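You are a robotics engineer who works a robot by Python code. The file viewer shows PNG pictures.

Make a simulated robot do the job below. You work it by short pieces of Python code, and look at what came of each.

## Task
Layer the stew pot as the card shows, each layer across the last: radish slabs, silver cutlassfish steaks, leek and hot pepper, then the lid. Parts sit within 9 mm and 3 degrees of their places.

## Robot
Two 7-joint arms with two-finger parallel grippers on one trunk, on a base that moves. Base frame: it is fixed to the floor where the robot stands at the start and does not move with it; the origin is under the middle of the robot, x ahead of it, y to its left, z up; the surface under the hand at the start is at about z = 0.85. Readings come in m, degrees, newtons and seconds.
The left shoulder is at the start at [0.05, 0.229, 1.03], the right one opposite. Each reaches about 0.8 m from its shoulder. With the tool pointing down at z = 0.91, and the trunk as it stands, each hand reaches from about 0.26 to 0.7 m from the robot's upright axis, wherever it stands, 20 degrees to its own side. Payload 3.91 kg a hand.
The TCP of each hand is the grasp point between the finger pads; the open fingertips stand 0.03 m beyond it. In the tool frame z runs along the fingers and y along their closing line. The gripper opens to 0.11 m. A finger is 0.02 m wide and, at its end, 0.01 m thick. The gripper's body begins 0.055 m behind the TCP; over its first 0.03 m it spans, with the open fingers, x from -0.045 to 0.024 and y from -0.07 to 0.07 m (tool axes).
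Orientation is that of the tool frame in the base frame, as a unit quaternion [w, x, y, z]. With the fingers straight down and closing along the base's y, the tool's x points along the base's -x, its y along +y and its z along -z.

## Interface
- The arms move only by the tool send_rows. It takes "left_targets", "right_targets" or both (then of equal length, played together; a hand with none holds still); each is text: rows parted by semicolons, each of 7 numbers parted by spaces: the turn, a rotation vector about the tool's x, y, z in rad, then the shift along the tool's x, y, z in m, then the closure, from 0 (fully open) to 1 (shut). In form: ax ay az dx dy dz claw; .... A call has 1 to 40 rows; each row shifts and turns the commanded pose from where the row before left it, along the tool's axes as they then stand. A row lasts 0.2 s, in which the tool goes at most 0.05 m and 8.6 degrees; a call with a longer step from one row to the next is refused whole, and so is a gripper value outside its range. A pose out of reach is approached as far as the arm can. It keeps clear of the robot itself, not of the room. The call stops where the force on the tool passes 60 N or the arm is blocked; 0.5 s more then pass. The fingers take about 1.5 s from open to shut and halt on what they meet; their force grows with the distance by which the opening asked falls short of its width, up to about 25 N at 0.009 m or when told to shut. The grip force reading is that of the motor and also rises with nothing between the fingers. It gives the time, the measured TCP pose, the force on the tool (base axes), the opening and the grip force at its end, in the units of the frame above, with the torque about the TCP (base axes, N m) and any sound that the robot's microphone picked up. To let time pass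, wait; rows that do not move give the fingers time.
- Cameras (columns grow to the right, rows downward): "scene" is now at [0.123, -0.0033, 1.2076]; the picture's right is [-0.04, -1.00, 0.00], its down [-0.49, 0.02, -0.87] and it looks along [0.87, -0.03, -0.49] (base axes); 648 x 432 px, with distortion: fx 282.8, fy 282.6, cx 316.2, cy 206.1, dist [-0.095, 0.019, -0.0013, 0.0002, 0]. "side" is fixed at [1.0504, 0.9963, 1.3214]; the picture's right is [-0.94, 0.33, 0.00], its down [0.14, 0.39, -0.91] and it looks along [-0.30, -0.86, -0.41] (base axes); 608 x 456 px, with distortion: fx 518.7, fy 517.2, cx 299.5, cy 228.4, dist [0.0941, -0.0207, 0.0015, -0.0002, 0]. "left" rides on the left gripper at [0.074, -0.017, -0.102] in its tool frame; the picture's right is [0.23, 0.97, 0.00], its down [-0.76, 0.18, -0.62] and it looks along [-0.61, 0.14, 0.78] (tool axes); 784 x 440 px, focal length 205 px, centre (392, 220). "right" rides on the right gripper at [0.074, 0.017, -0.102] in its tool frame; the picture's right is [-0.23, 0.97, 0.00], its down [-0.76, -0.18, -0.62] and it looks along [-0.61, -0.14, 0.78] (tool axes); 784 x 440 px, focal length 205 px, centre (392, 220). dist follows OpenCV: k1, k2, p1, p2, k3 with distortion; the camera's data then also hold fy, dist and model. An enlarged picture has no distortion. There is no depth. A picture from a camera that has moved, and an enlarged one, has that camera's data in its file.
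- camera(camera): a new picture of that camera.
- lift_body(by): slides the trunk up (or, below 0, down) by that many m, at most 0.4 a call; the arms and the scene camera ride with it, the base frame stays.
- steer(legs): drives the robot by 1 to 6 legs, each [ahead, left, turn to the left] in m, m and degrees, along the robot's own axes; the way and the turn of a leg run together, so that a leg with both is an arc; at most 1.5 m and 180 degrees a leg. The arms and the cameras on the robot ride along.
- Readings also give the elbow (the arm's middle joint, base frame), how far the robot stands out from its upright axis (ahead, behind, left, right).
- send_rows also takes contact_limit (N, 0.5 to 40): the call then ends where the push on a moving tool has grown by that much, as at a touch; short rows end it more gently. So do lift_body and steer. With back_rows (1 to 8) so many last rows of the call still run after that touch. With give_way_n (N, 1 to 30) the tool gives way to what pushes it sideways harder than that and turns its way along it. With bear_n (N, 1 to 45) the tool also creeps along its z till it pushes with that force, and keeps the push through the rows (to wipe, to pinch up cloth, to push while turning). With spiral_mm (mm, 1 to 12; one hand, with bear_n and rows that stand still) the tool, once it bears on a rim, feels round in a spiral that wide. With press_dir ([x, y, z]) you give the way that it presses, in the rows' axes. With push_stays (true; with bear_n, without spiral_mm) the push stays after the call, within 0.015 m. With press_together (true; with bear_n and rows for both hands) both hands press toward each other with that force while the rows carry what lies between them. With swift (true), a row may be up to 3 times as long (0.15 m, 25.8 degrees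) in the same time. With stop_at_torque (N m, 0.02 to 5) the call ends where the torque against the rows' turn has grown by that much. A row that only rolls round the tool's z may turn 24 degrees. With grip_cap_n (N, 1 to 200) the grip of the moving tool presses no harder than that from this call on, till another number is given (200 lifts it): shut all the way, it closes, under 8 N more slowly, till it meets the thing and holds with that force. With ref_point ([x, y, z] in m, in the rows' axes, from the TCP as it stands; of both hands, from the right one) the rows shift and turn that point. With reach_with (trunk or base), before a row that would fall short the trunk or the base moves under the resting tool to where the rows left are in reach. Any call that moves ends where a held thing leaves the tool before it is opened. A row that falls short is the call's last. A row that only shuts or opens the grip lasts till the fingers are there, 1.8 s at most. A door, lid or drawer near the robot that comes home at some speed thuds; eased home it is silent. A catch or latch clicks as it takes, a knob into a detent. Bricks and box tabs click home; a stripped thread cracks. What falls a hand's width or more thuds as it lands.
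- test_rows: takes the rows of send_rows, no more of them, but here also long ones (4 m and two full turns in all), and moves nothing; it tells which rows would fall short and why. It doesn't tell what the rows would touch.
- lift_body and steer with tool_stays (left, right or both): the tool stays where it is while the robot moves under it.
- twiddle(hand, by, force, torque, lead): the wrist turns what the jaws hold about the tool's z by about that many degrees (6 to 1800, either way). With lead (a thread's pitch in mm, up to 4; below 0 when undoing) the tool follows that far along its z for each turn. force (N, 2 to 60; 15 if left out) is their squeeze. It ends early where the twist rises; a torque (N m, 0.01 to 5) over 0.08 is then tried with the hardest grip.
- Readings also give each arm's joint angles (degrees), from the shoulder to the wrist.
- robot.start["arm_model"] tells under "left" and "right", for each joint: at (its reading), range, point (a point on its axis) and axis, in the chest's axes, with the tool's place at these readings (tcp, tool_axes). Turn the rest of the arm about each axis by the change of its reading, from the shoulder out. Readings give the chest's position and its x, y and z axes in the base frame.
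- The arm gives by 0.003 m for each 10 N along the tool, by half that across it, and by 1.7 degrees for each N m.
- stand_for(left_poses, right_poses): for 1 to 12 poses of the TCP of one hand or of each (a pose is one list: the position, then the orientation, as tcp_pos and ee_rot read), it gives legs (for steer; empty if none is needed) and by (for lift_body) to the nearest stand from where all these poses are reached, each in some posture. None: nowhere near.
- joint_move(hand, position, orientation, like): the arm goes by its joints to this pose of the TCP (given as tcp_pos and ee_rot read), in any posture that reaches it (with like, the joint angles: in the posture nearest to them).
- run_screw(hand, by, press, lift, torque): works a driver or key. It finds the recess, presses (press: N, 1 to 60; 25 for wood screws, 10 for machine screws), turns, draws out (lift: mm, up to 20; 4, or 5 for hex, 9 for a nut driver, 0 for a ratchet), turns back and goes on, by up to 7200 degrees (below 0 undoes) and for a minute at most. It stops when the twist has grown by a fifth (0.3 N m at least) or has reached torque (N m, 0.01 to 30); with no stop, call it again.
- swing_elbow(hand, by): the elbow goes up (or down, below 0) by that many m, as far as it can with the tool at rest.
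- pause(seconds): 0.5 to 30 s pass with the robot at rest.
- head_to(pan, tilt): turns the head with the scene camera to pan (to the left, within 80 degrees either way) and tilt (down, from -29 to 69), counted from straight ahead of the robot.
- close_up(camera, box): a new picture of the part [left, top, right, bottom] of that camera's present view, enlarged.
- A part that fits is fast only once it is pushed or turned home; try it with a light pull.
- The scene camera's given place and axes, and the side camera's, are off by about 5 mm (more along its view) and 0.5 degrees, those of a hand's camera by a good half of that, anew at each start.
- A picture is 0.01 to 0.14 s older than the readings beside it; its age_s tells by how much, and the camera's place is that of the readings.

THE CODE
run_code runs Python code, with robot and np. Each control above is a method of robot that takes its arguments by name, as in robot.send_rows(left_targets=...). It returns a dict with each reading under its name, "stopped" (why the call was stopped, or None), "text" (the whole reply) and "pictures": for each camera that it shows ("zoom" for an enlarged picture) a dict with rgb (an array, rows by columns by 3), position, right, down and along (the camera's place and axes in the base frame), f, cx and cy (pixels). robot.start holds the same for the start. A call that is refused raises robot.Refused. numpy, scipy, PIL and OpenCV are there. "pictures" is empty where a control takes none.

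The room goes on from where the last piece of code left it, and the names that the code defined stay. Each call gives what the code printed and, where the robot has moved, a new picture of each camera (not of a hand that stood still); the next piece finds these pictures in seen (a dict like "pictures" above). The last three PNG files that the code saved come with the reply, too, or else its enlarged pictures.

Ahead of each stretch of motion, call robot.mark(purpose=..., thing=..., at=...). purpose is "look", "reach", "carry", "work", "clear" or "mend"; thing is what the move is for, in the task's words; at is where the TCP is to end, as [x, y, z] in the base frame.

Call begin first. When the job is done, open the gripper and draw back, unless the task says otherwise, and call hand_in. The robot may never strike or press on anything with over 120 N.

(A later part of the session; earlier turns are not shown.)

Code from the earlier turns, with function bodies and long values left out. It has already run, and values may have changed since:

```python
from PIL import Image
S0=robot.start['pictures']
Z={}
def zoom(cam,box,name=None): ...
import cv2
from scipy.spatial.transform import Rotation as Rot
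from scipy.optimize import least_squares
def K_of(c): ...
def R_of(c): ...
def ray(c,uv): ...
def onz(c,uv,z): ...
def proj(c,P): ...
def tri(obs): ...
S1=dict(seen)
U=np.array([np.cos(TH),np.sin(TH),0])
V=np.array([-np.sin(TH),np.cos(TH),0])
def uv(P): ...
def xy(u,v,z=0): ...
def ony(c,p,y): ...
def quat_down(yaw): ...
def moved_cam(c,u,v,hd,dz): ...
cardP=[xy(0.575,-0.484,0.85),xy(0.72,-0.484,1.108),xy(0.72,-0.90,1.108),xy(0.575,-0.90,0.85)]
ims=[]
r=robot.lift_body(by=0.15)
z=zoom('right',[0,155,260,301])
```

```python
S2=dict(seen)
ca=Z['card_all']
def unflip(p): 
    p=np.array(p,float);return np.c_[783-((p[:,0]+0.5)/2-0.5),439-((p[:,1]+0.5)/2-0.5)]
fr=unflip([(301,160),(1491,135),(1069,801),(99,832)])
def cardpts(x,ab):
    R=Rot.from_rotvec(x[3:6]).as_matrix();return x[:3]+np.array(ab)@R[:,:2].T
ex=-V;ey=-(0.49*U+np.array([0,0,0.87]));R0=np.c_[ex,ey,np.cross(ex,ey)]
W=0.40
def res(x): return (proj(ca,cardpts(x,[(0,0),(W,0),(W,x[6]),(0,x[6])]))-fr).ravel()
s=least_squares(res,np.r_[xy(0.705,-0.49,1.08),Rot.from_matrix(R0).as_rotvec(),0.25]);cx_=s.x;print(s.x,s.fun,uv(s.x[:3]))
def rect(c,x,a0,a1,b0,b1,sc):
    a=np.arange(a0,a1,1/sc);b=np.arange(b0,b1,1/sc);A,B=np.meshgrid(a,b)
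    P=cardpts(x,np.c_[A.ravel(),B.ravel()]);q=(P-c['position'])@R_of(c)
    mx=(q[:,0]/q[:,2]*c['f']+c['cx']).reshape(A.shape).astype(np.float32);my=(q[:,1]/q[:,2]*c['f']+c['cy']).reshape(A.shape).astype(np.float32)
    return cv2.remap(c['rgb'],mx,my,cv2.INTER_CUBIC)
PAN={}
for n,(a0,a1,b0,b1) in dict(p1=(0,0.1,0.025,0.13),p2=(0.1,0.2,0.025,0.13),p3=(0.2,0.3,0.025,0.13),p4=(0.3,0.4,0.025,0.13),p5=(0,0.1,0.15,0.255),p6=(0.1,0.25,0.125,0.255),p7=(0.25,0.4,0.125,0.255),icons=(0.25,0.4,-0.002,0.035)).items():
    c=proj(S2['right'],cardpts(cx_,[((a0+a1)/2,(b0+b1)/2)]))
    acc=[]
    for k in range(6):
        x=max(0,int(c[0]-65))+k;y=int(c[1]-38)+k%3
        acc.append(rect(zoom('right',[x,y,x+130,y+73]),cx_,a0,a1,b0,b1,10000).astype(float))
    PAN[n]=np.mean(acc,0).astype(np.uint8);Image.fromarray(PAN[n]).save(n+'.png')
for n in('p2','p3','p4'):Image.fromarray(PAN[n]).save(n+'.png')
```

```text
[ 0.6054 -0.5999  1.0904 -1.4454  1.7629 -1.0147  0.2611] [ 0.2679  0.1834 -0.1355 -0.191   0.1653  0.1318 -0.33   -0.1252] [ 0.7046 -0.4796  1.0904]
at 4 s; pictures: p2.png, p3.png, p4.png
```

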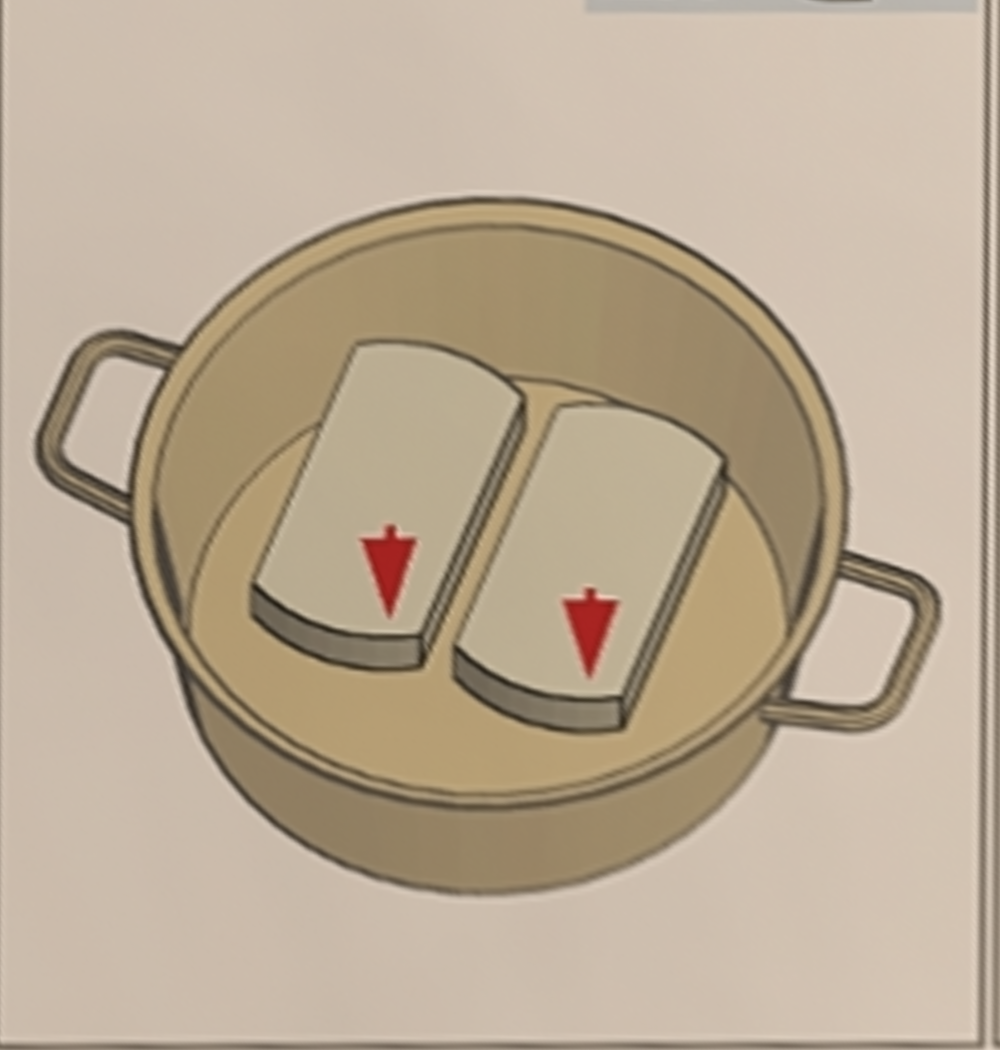

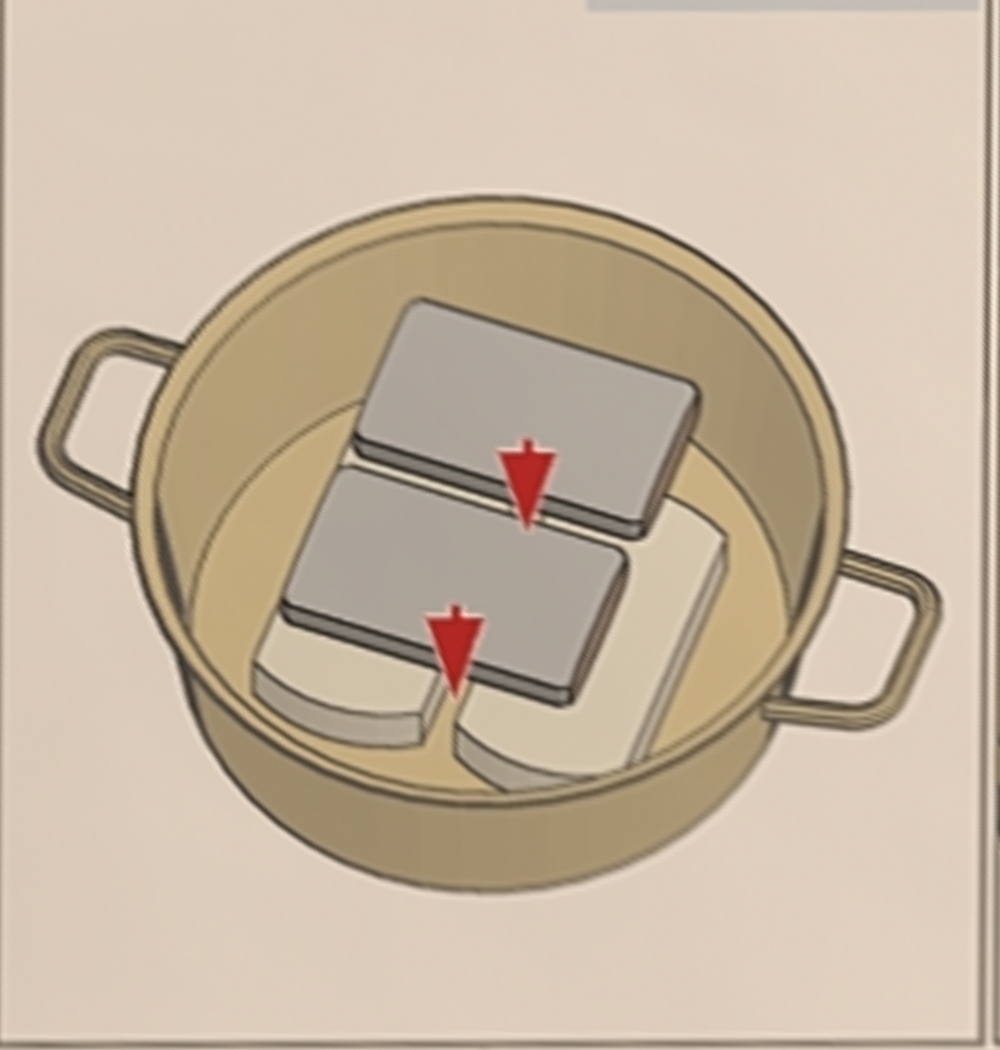

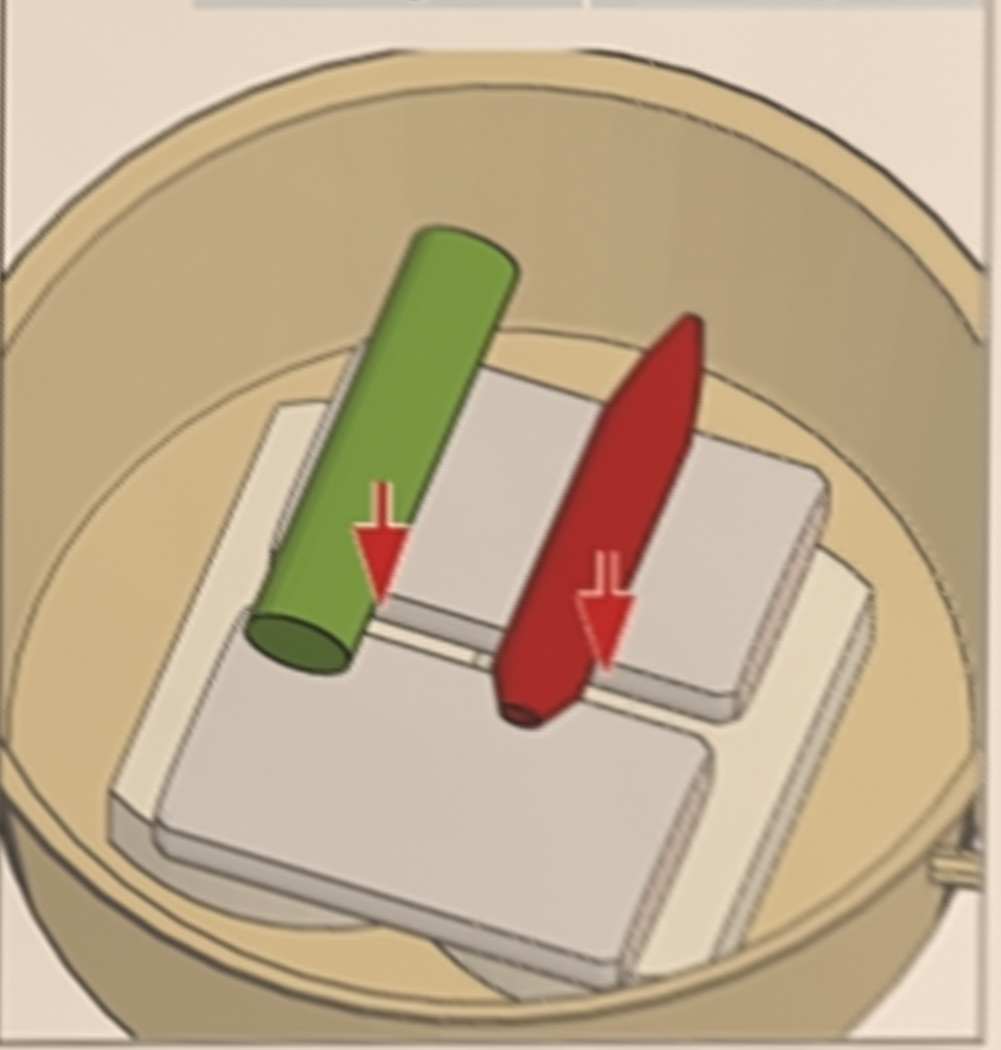

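```python
Image.fromarray(np.hstack([cv2.resize(PAN[n],None,fx=700/PAN[n].shape[0],fy=700/PAN[n].shape[0],interpolation=cv2.INTER_AREA) for n in('p5','p6','p7')])).save('p567.png')
zoom('right',[600,150,770,246],'pot_r2')
zoom('scene',[195,222,345,322],'tray2')
Z['tray_r2']=zoom('right',[270,165,440,261]);Z['tray_l2']=zoom('left',[70,110,290,234]);Z['lid_l2']=zoom('left',[275,158,406,232]);Z['lid_s']=zoom('side',[255,185,365,267]);Z['lid2']=zoom('scene',[40,305,180,400])
```

```text
at 4 s; pictures: pot_r2.png, tray2.png
```

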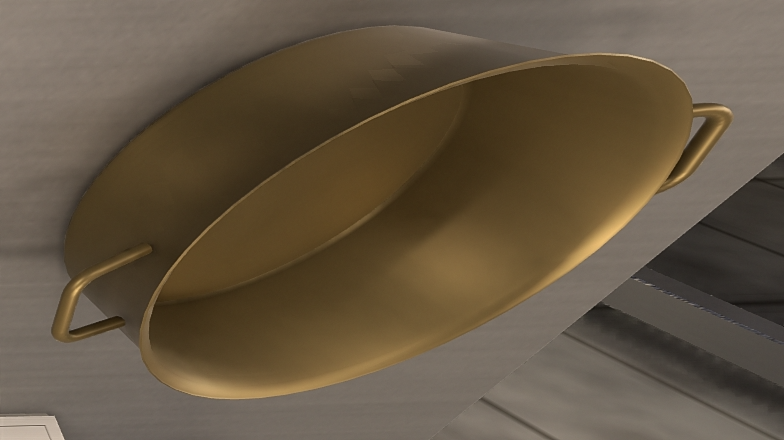

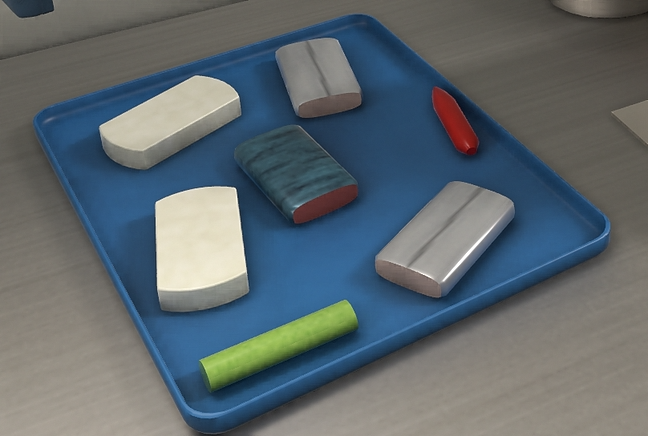

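View /workdir/runs/start0/p567.png

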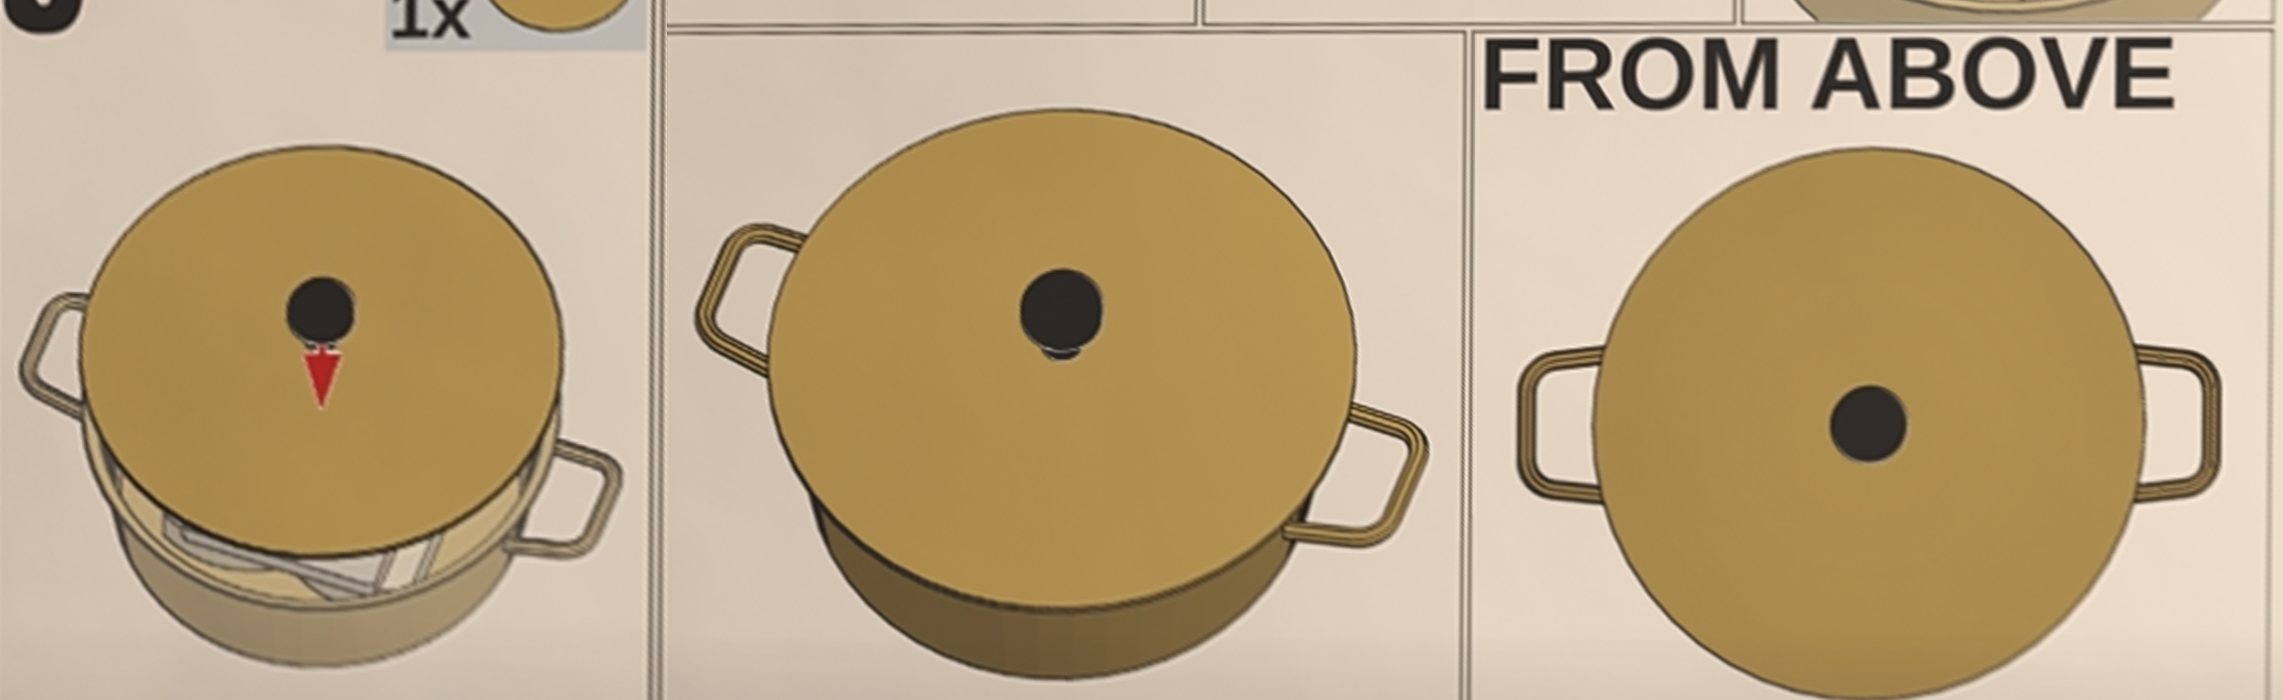

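```python
rim={'pot_s':[(53,170),(82,99),(170,53),(290,39),(420,62),(510,115),(546,190),(520,243),(430,295),(320,311),(200,296),(100,247)],
 'pot0':[(111,255),(150,203),(230,167),(420,138),(500,150),(529,178),(490,218),(400,256),(270,284),(170,284)],
 'pot_r2':[(140,345),(165,272),(260,182),(400,103),(530,61),(610,53),(675,70),(693,115),(650,203),(560,280),(420,354),(300,393),(225,399),(160,382)]}
def res(x):
    return np.concatenate([np.linalg.norm(onz(Z[k],p,x[2])[:,:2]-x[:2],axis=1)-x[3] for k,p in rim.items()])
s=least_squares(res,[0.8,0.45,0.93,0.1]);print(s.x,uv(s.x[:3]),s.fun)
for k,p in rim.items():
    P=onz(Z[k],p,0.922);s=least_squares(lambda x:np.linalg.norm(P[:,:2]-x[:2],axis=1)-x[2],[0.8,0.45,0.1]);print(k,s.x,s.fun.std())
print('handles side',onz(Z['pot_s'],[(115,66),(190,46),(450,374),(530,340)],0.917))
print('handles r',onz(Z['pot_r2'],[(75,283),(60,335),(722,110)],0.917))
t2=Z['tray2']
for n,p in dict(radA=[(158,291),(247,271),(235,188),(155,202),(205,289),(195,186)],radB=[(99,128),(141,151),(239,95),(197,76),(112,143),(226,82)]).items():
    P=onz(t2,p,0.872);print(n,P[:4].mean(0),[np.linalg.norm(P[i]-P[j]).round(4) for i,j in[(0,1),(1,2),(2,3),(3,0),(4,5)]],np.degrees(np.arctan2(*(P[2]+P[3]-P[0]-P[1])[1::-1])))
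for n,p in dict(f1=[(376,256),(443,283),(514,199),(452,181)],f2=[(299,105),(361,93),(337,39),(276,48)]).items():
    P=onz(t2,p,0.867);print(n,P[:4].mean(0),[np.linalg.norm(P[i]-P[j]).round(4) for i,j in[(0,1),(1,2),(2,3),(3,0)]],np.degrees(np.arctan2(*(P[2]+P[3]-P[0]-P[1])[1::-1])))
for n,p in dict(leek=[(206,375),(352,314)],pep=[(472,151),(435,89)]).items():
    P=onz(t2,p,0.863);print(n,P.mean(0),np.linalg.norm(P[0]-P[1]),np.degrees(np.arctan2(*(P[1]-P[0])[1::-1])))
```

```text
[0.7921 0.4353 0.9223 0.1086] [0.6995 0.5724 0.9223] [ 0.0007  0.0044  0.0053  0.004   0.0018 -0.0011 -0.0025 -0.0042 -0.0048 -0.0045 -0.0031 -0.0017 -0.0035 -0.0181 -0.0233 -0.0216 -0.0084  0.0069  0.0132
  0.0149  0.0146  0.0083 -0.0083 -0.0129 -0.0149 -0.0132 -0.0085 -0.0037  0.0028  0.008   0.0168  0.0201  0.0173  0.0138  0.0069 -0.0011]
pot_s [0.7923 0.43   0.1085] 0.0004863945953111493
pot0 [0.7763 0.4222 0.1035] 0.001274956884642464
pot_r2 [0.8021 0.4505 0.1098] 0.0009663356637624669
handles side [[0.8411 0.318  0.917 ]
 [0.799  0.3111 0.917 ]
 [0.7935 0.5768 0.917 ]
 [0.7557 0.5696 0.917 ]]
handles r [[0.7935 0.3015 0.917 ]
 [0.8336 0.3093 0.917 ]
 [0.7479 0.5618 0.917 ]]
radA [ 0.6958 -0.2873  0.872 ] [np.float64(0.0524), np.float64(0.0859), np.float64(0.0518), np.float64(0.0884), np.float64(0.1048)] -22.79977783982272
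radB [ 0.8405 -0.3348  0.872 ] [np.float64(0.0482), np.float64(0.0898), np.float64(0.0474), np.float64(0.0889), np.float64(0.1025)] -76.59041321840922
f1 [ 0.6057 -0.4168  0.867 ] [np.float64(0.05), np.float64(0.092), np.float64(0.047), np.float64(0.0882)] -68.39363596492792
f2 [ 0.8279 -0.4531  0.867 ] [np.float64(0.0479), np.float64(0.0881), np.float64(0.0503), np.float64(0.091)] -18.987004771612625
leek [ 0.5885 -0.2852  0.863 ] 0.08874842626331687 -97.556503017111
pep [ 0.7088 -0.4978  0.863 ] 0.08829308093765655 -18.494366633322883
at 4 s; pictures: none, as the robot has not moved
```

```python
for p in[(500,190),(488,212),(474,242),(460,270),(443,285)]: print(ony(S2['side'],p,-0.11))
for p in[(545,255),(527,290),(510,335)]: print(ony(S2['side'],p,0.11))
print(ony(S2['side'],(520,168),0),ony(S2['side'],(506,85),0))
```

```text
[ 0.0752 -0.11    0.8166]
[ 0.1027 -0.11    0.7543]
[ 0.1339 -0.11    0.6655]
[ 0.1677 -0.11    0.5801]
[ 0.2192 -0.11    0.5394]
[0.1037 0.11   0.7269]
[0.1364 0.11   0.6335]
[0.1621 0.11   0.5031]
[0.1243 0.     0.9186] [ 0.2079 -0.      1.1231]
at 4 s; pictures: none, as the robot has not moved
```

```python
ST=r
def leg_to(u,v,hd=-10.5):
    x,y,h=ST['robot x, y, heading'];D=xy(u,v)[:2]-[x,y];th=np.radians(hd-h);a=-(np.radians(h)+th/2)
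    L=np.array([[np.cos(a),-np.sin(a)],[np.sin(a),np.cos(a)]])@D/np.sinc(th/2/np.pi)
    return [round(float(L[0]),4),round(float(L[1]),4),round(float(hd-h),2)]
L=leg_to(0.31,-0.10);print(L)
robot.mark(purpose='reach',thing='radish slabs',at=xy(0.748,-0.298,1.234).tolist())
ST=robot.steer(legs=[L]);print(ST['text'])
ST=robot.head_to(pan=0,tilt=52)
```

```text
[0.3005, -0.1268, -10.4]
t: 6.1
left_tcp_pos: [0.6979, -0.0996, 1.2656]
left_ee_rot: [0.001, 0.087, 0.996, -0.001]
left_contact_force: [0.2, -0.1, 0.3]
left_torque: [-0.02, 0.0, -0.01]
left_finger_gap: 0.11
left_grasp_force: 0.0
left_joint angles: [119.3, 30.1, -77.3, 90.7, -61.7, 115.3, -110.0]
left_elbow: [0.6352, 0.1579, 1.3218]
right_tcp_pos: [0.6817, -0.4241, 1.2348]
right_ee_rot: [0.0, 0.087, 0.996, 0.001]
right_contact_force: [0.7, -0.7, 0.5]
right_torque: [0.02, 0.04, 0.05]
right_finger_gap: 0.11
right_grasp_force: 0.0
right_joint angles: [115.4, 39.8, -80.2, 89.9, -68.6, 115.2, -123.3]
right_elbow: [0.4842, -0.6076, 1.2897]
trunk travel left (down, up): [-0.4, 0.103]
robot x, y, heading: [0.283, -0.1507, -10.0]
stands out: [0.484, 0.295, 0.435, 0.479]
chest position: [0.2844, -0.153, 1.1792]
chest axes: [[0.9849, -0.1731, 0.0006], [0.1731, 0.9849, -0.0002], [-0.0006, 0.0003, 1.0]]
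head pan, tilt: [-39.9, 25.0]
at 8 s; pictures: scene, right, left, side
```

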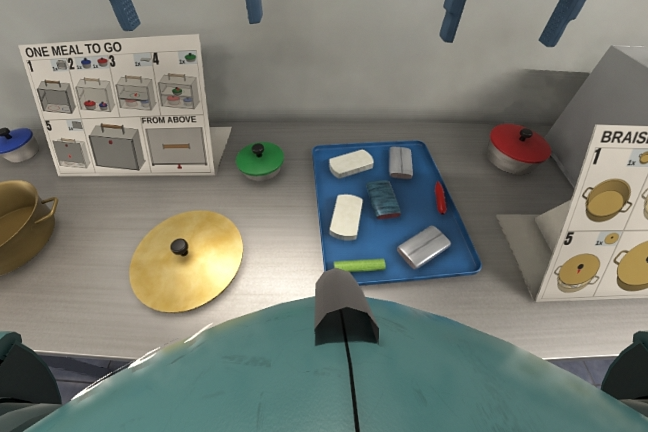

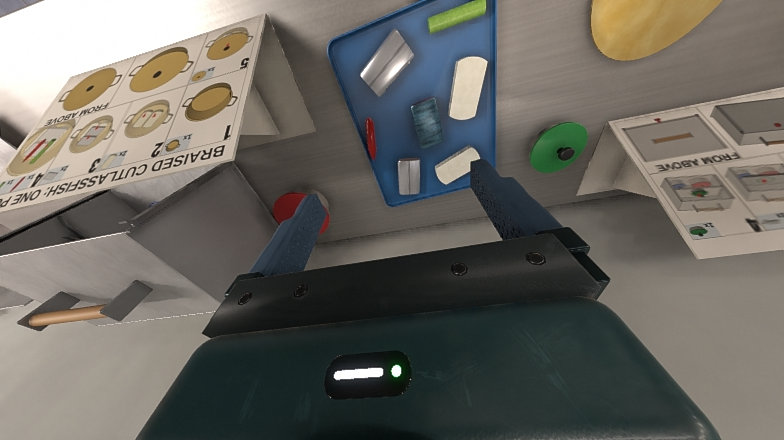

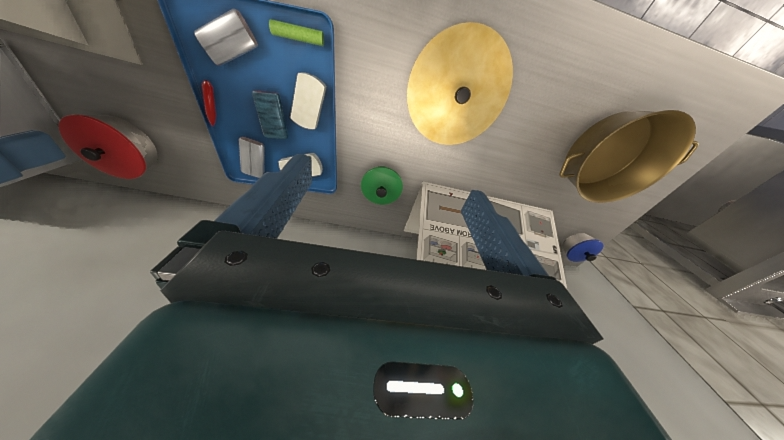

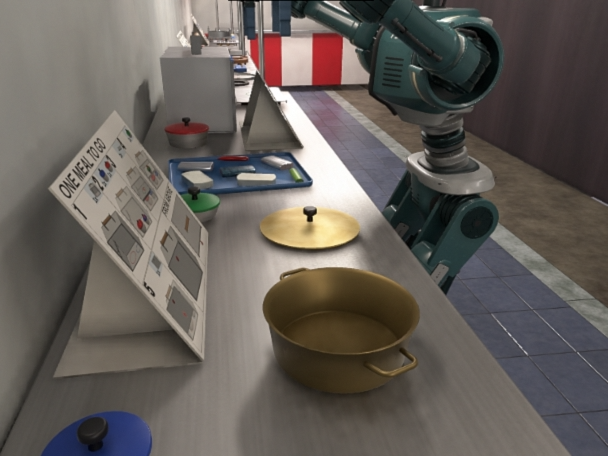

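```python
S3=dict(seen)
def zoom2(cam,box,name,k=2):
    z=zoom(cam,box);Z[name]=z;h,w=z['rgb'].shape[:2]
    Image.fromarray(z['rgb']).resize((w*k,h*k),Image.BICUBIC).save(name+'.png');return z
Z['pot_l3']=zoom('left',[540,105,720,206]);Z['lid_l3']=zoom('left',[340,15,580,150]);Z['lid3']=zoom('scene',[110,205,270,317])
zoom2('scene',[295,135,505,285],'tray3')
zoom2('right',[250,0,620,208],'tray_r3')
zoom2('left',[100,0,440,191],'tray_l3')
```

```text
at 8 s; pictures: tray3.png, tray_r3.png, tray_l3.png
```

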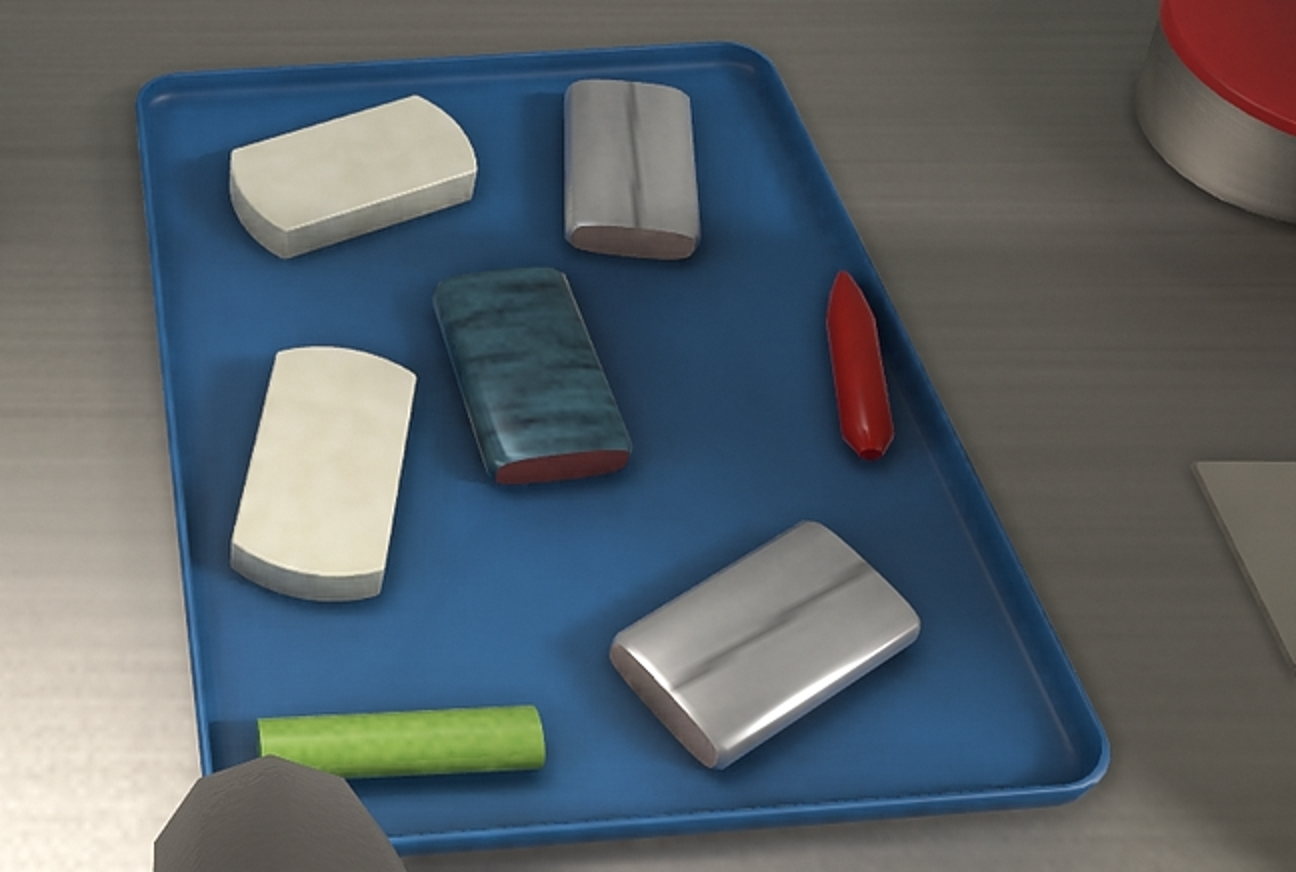

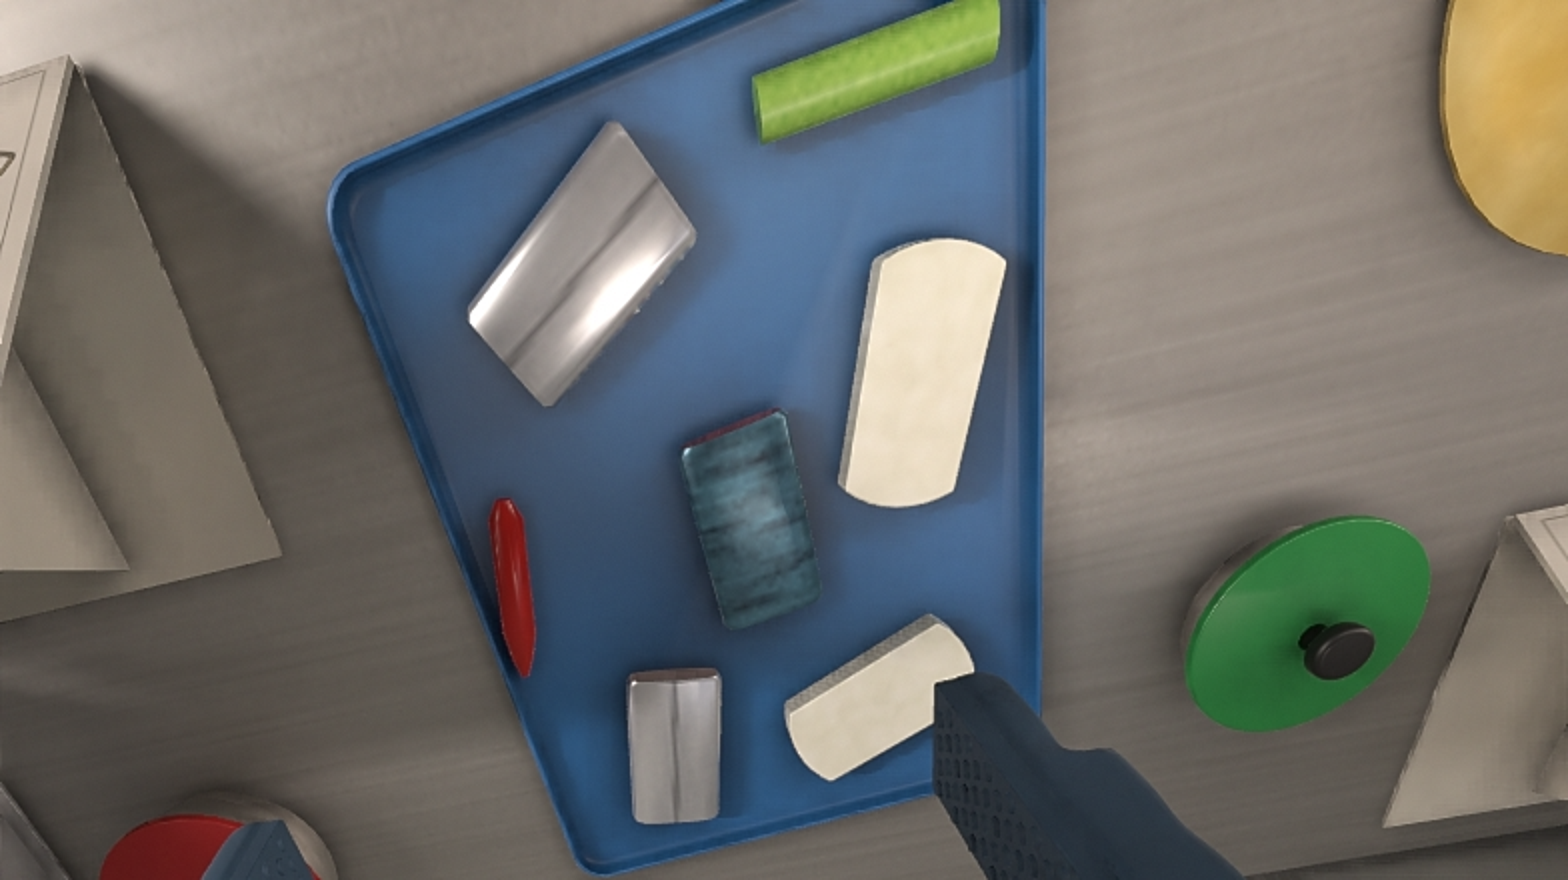

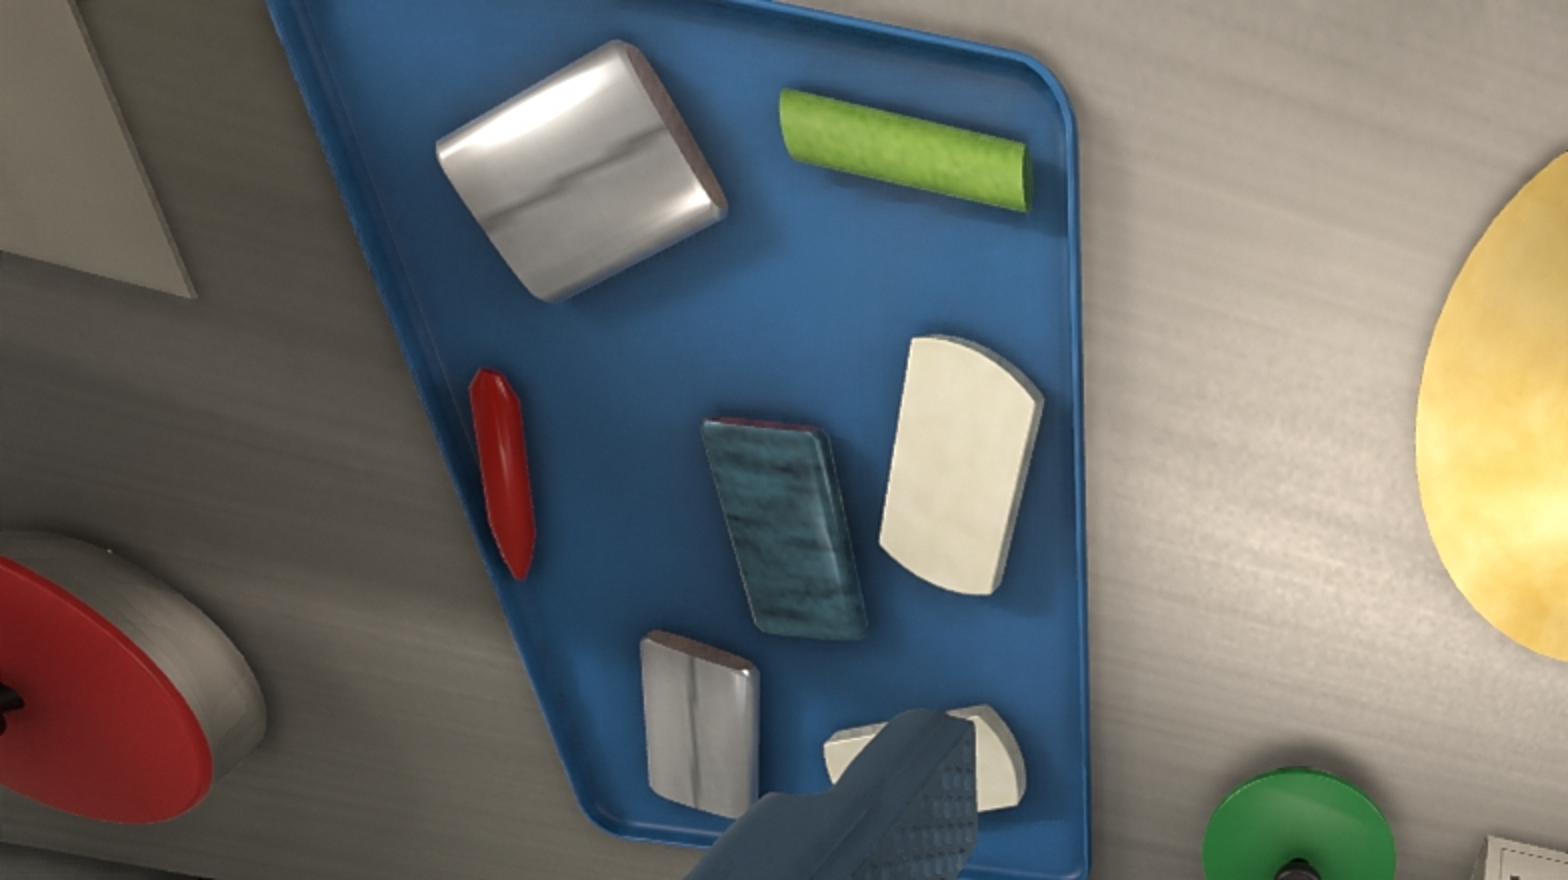

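```python
def show(name,k=2):
    z=Z[name];h,w=z['rgb'].shape[:2];Image.fromarray(z['rgb']).resize((w*k,h*k),Image.BICUBIC).save(name+'.png')
zoom2('side',[178,140,280,217],'tray_s2')
show('pot_l3');show('tray_l2')
```

```text
at 8 s; pictures: tray_s2.png, pot_l3.png, tray_l2.png
```

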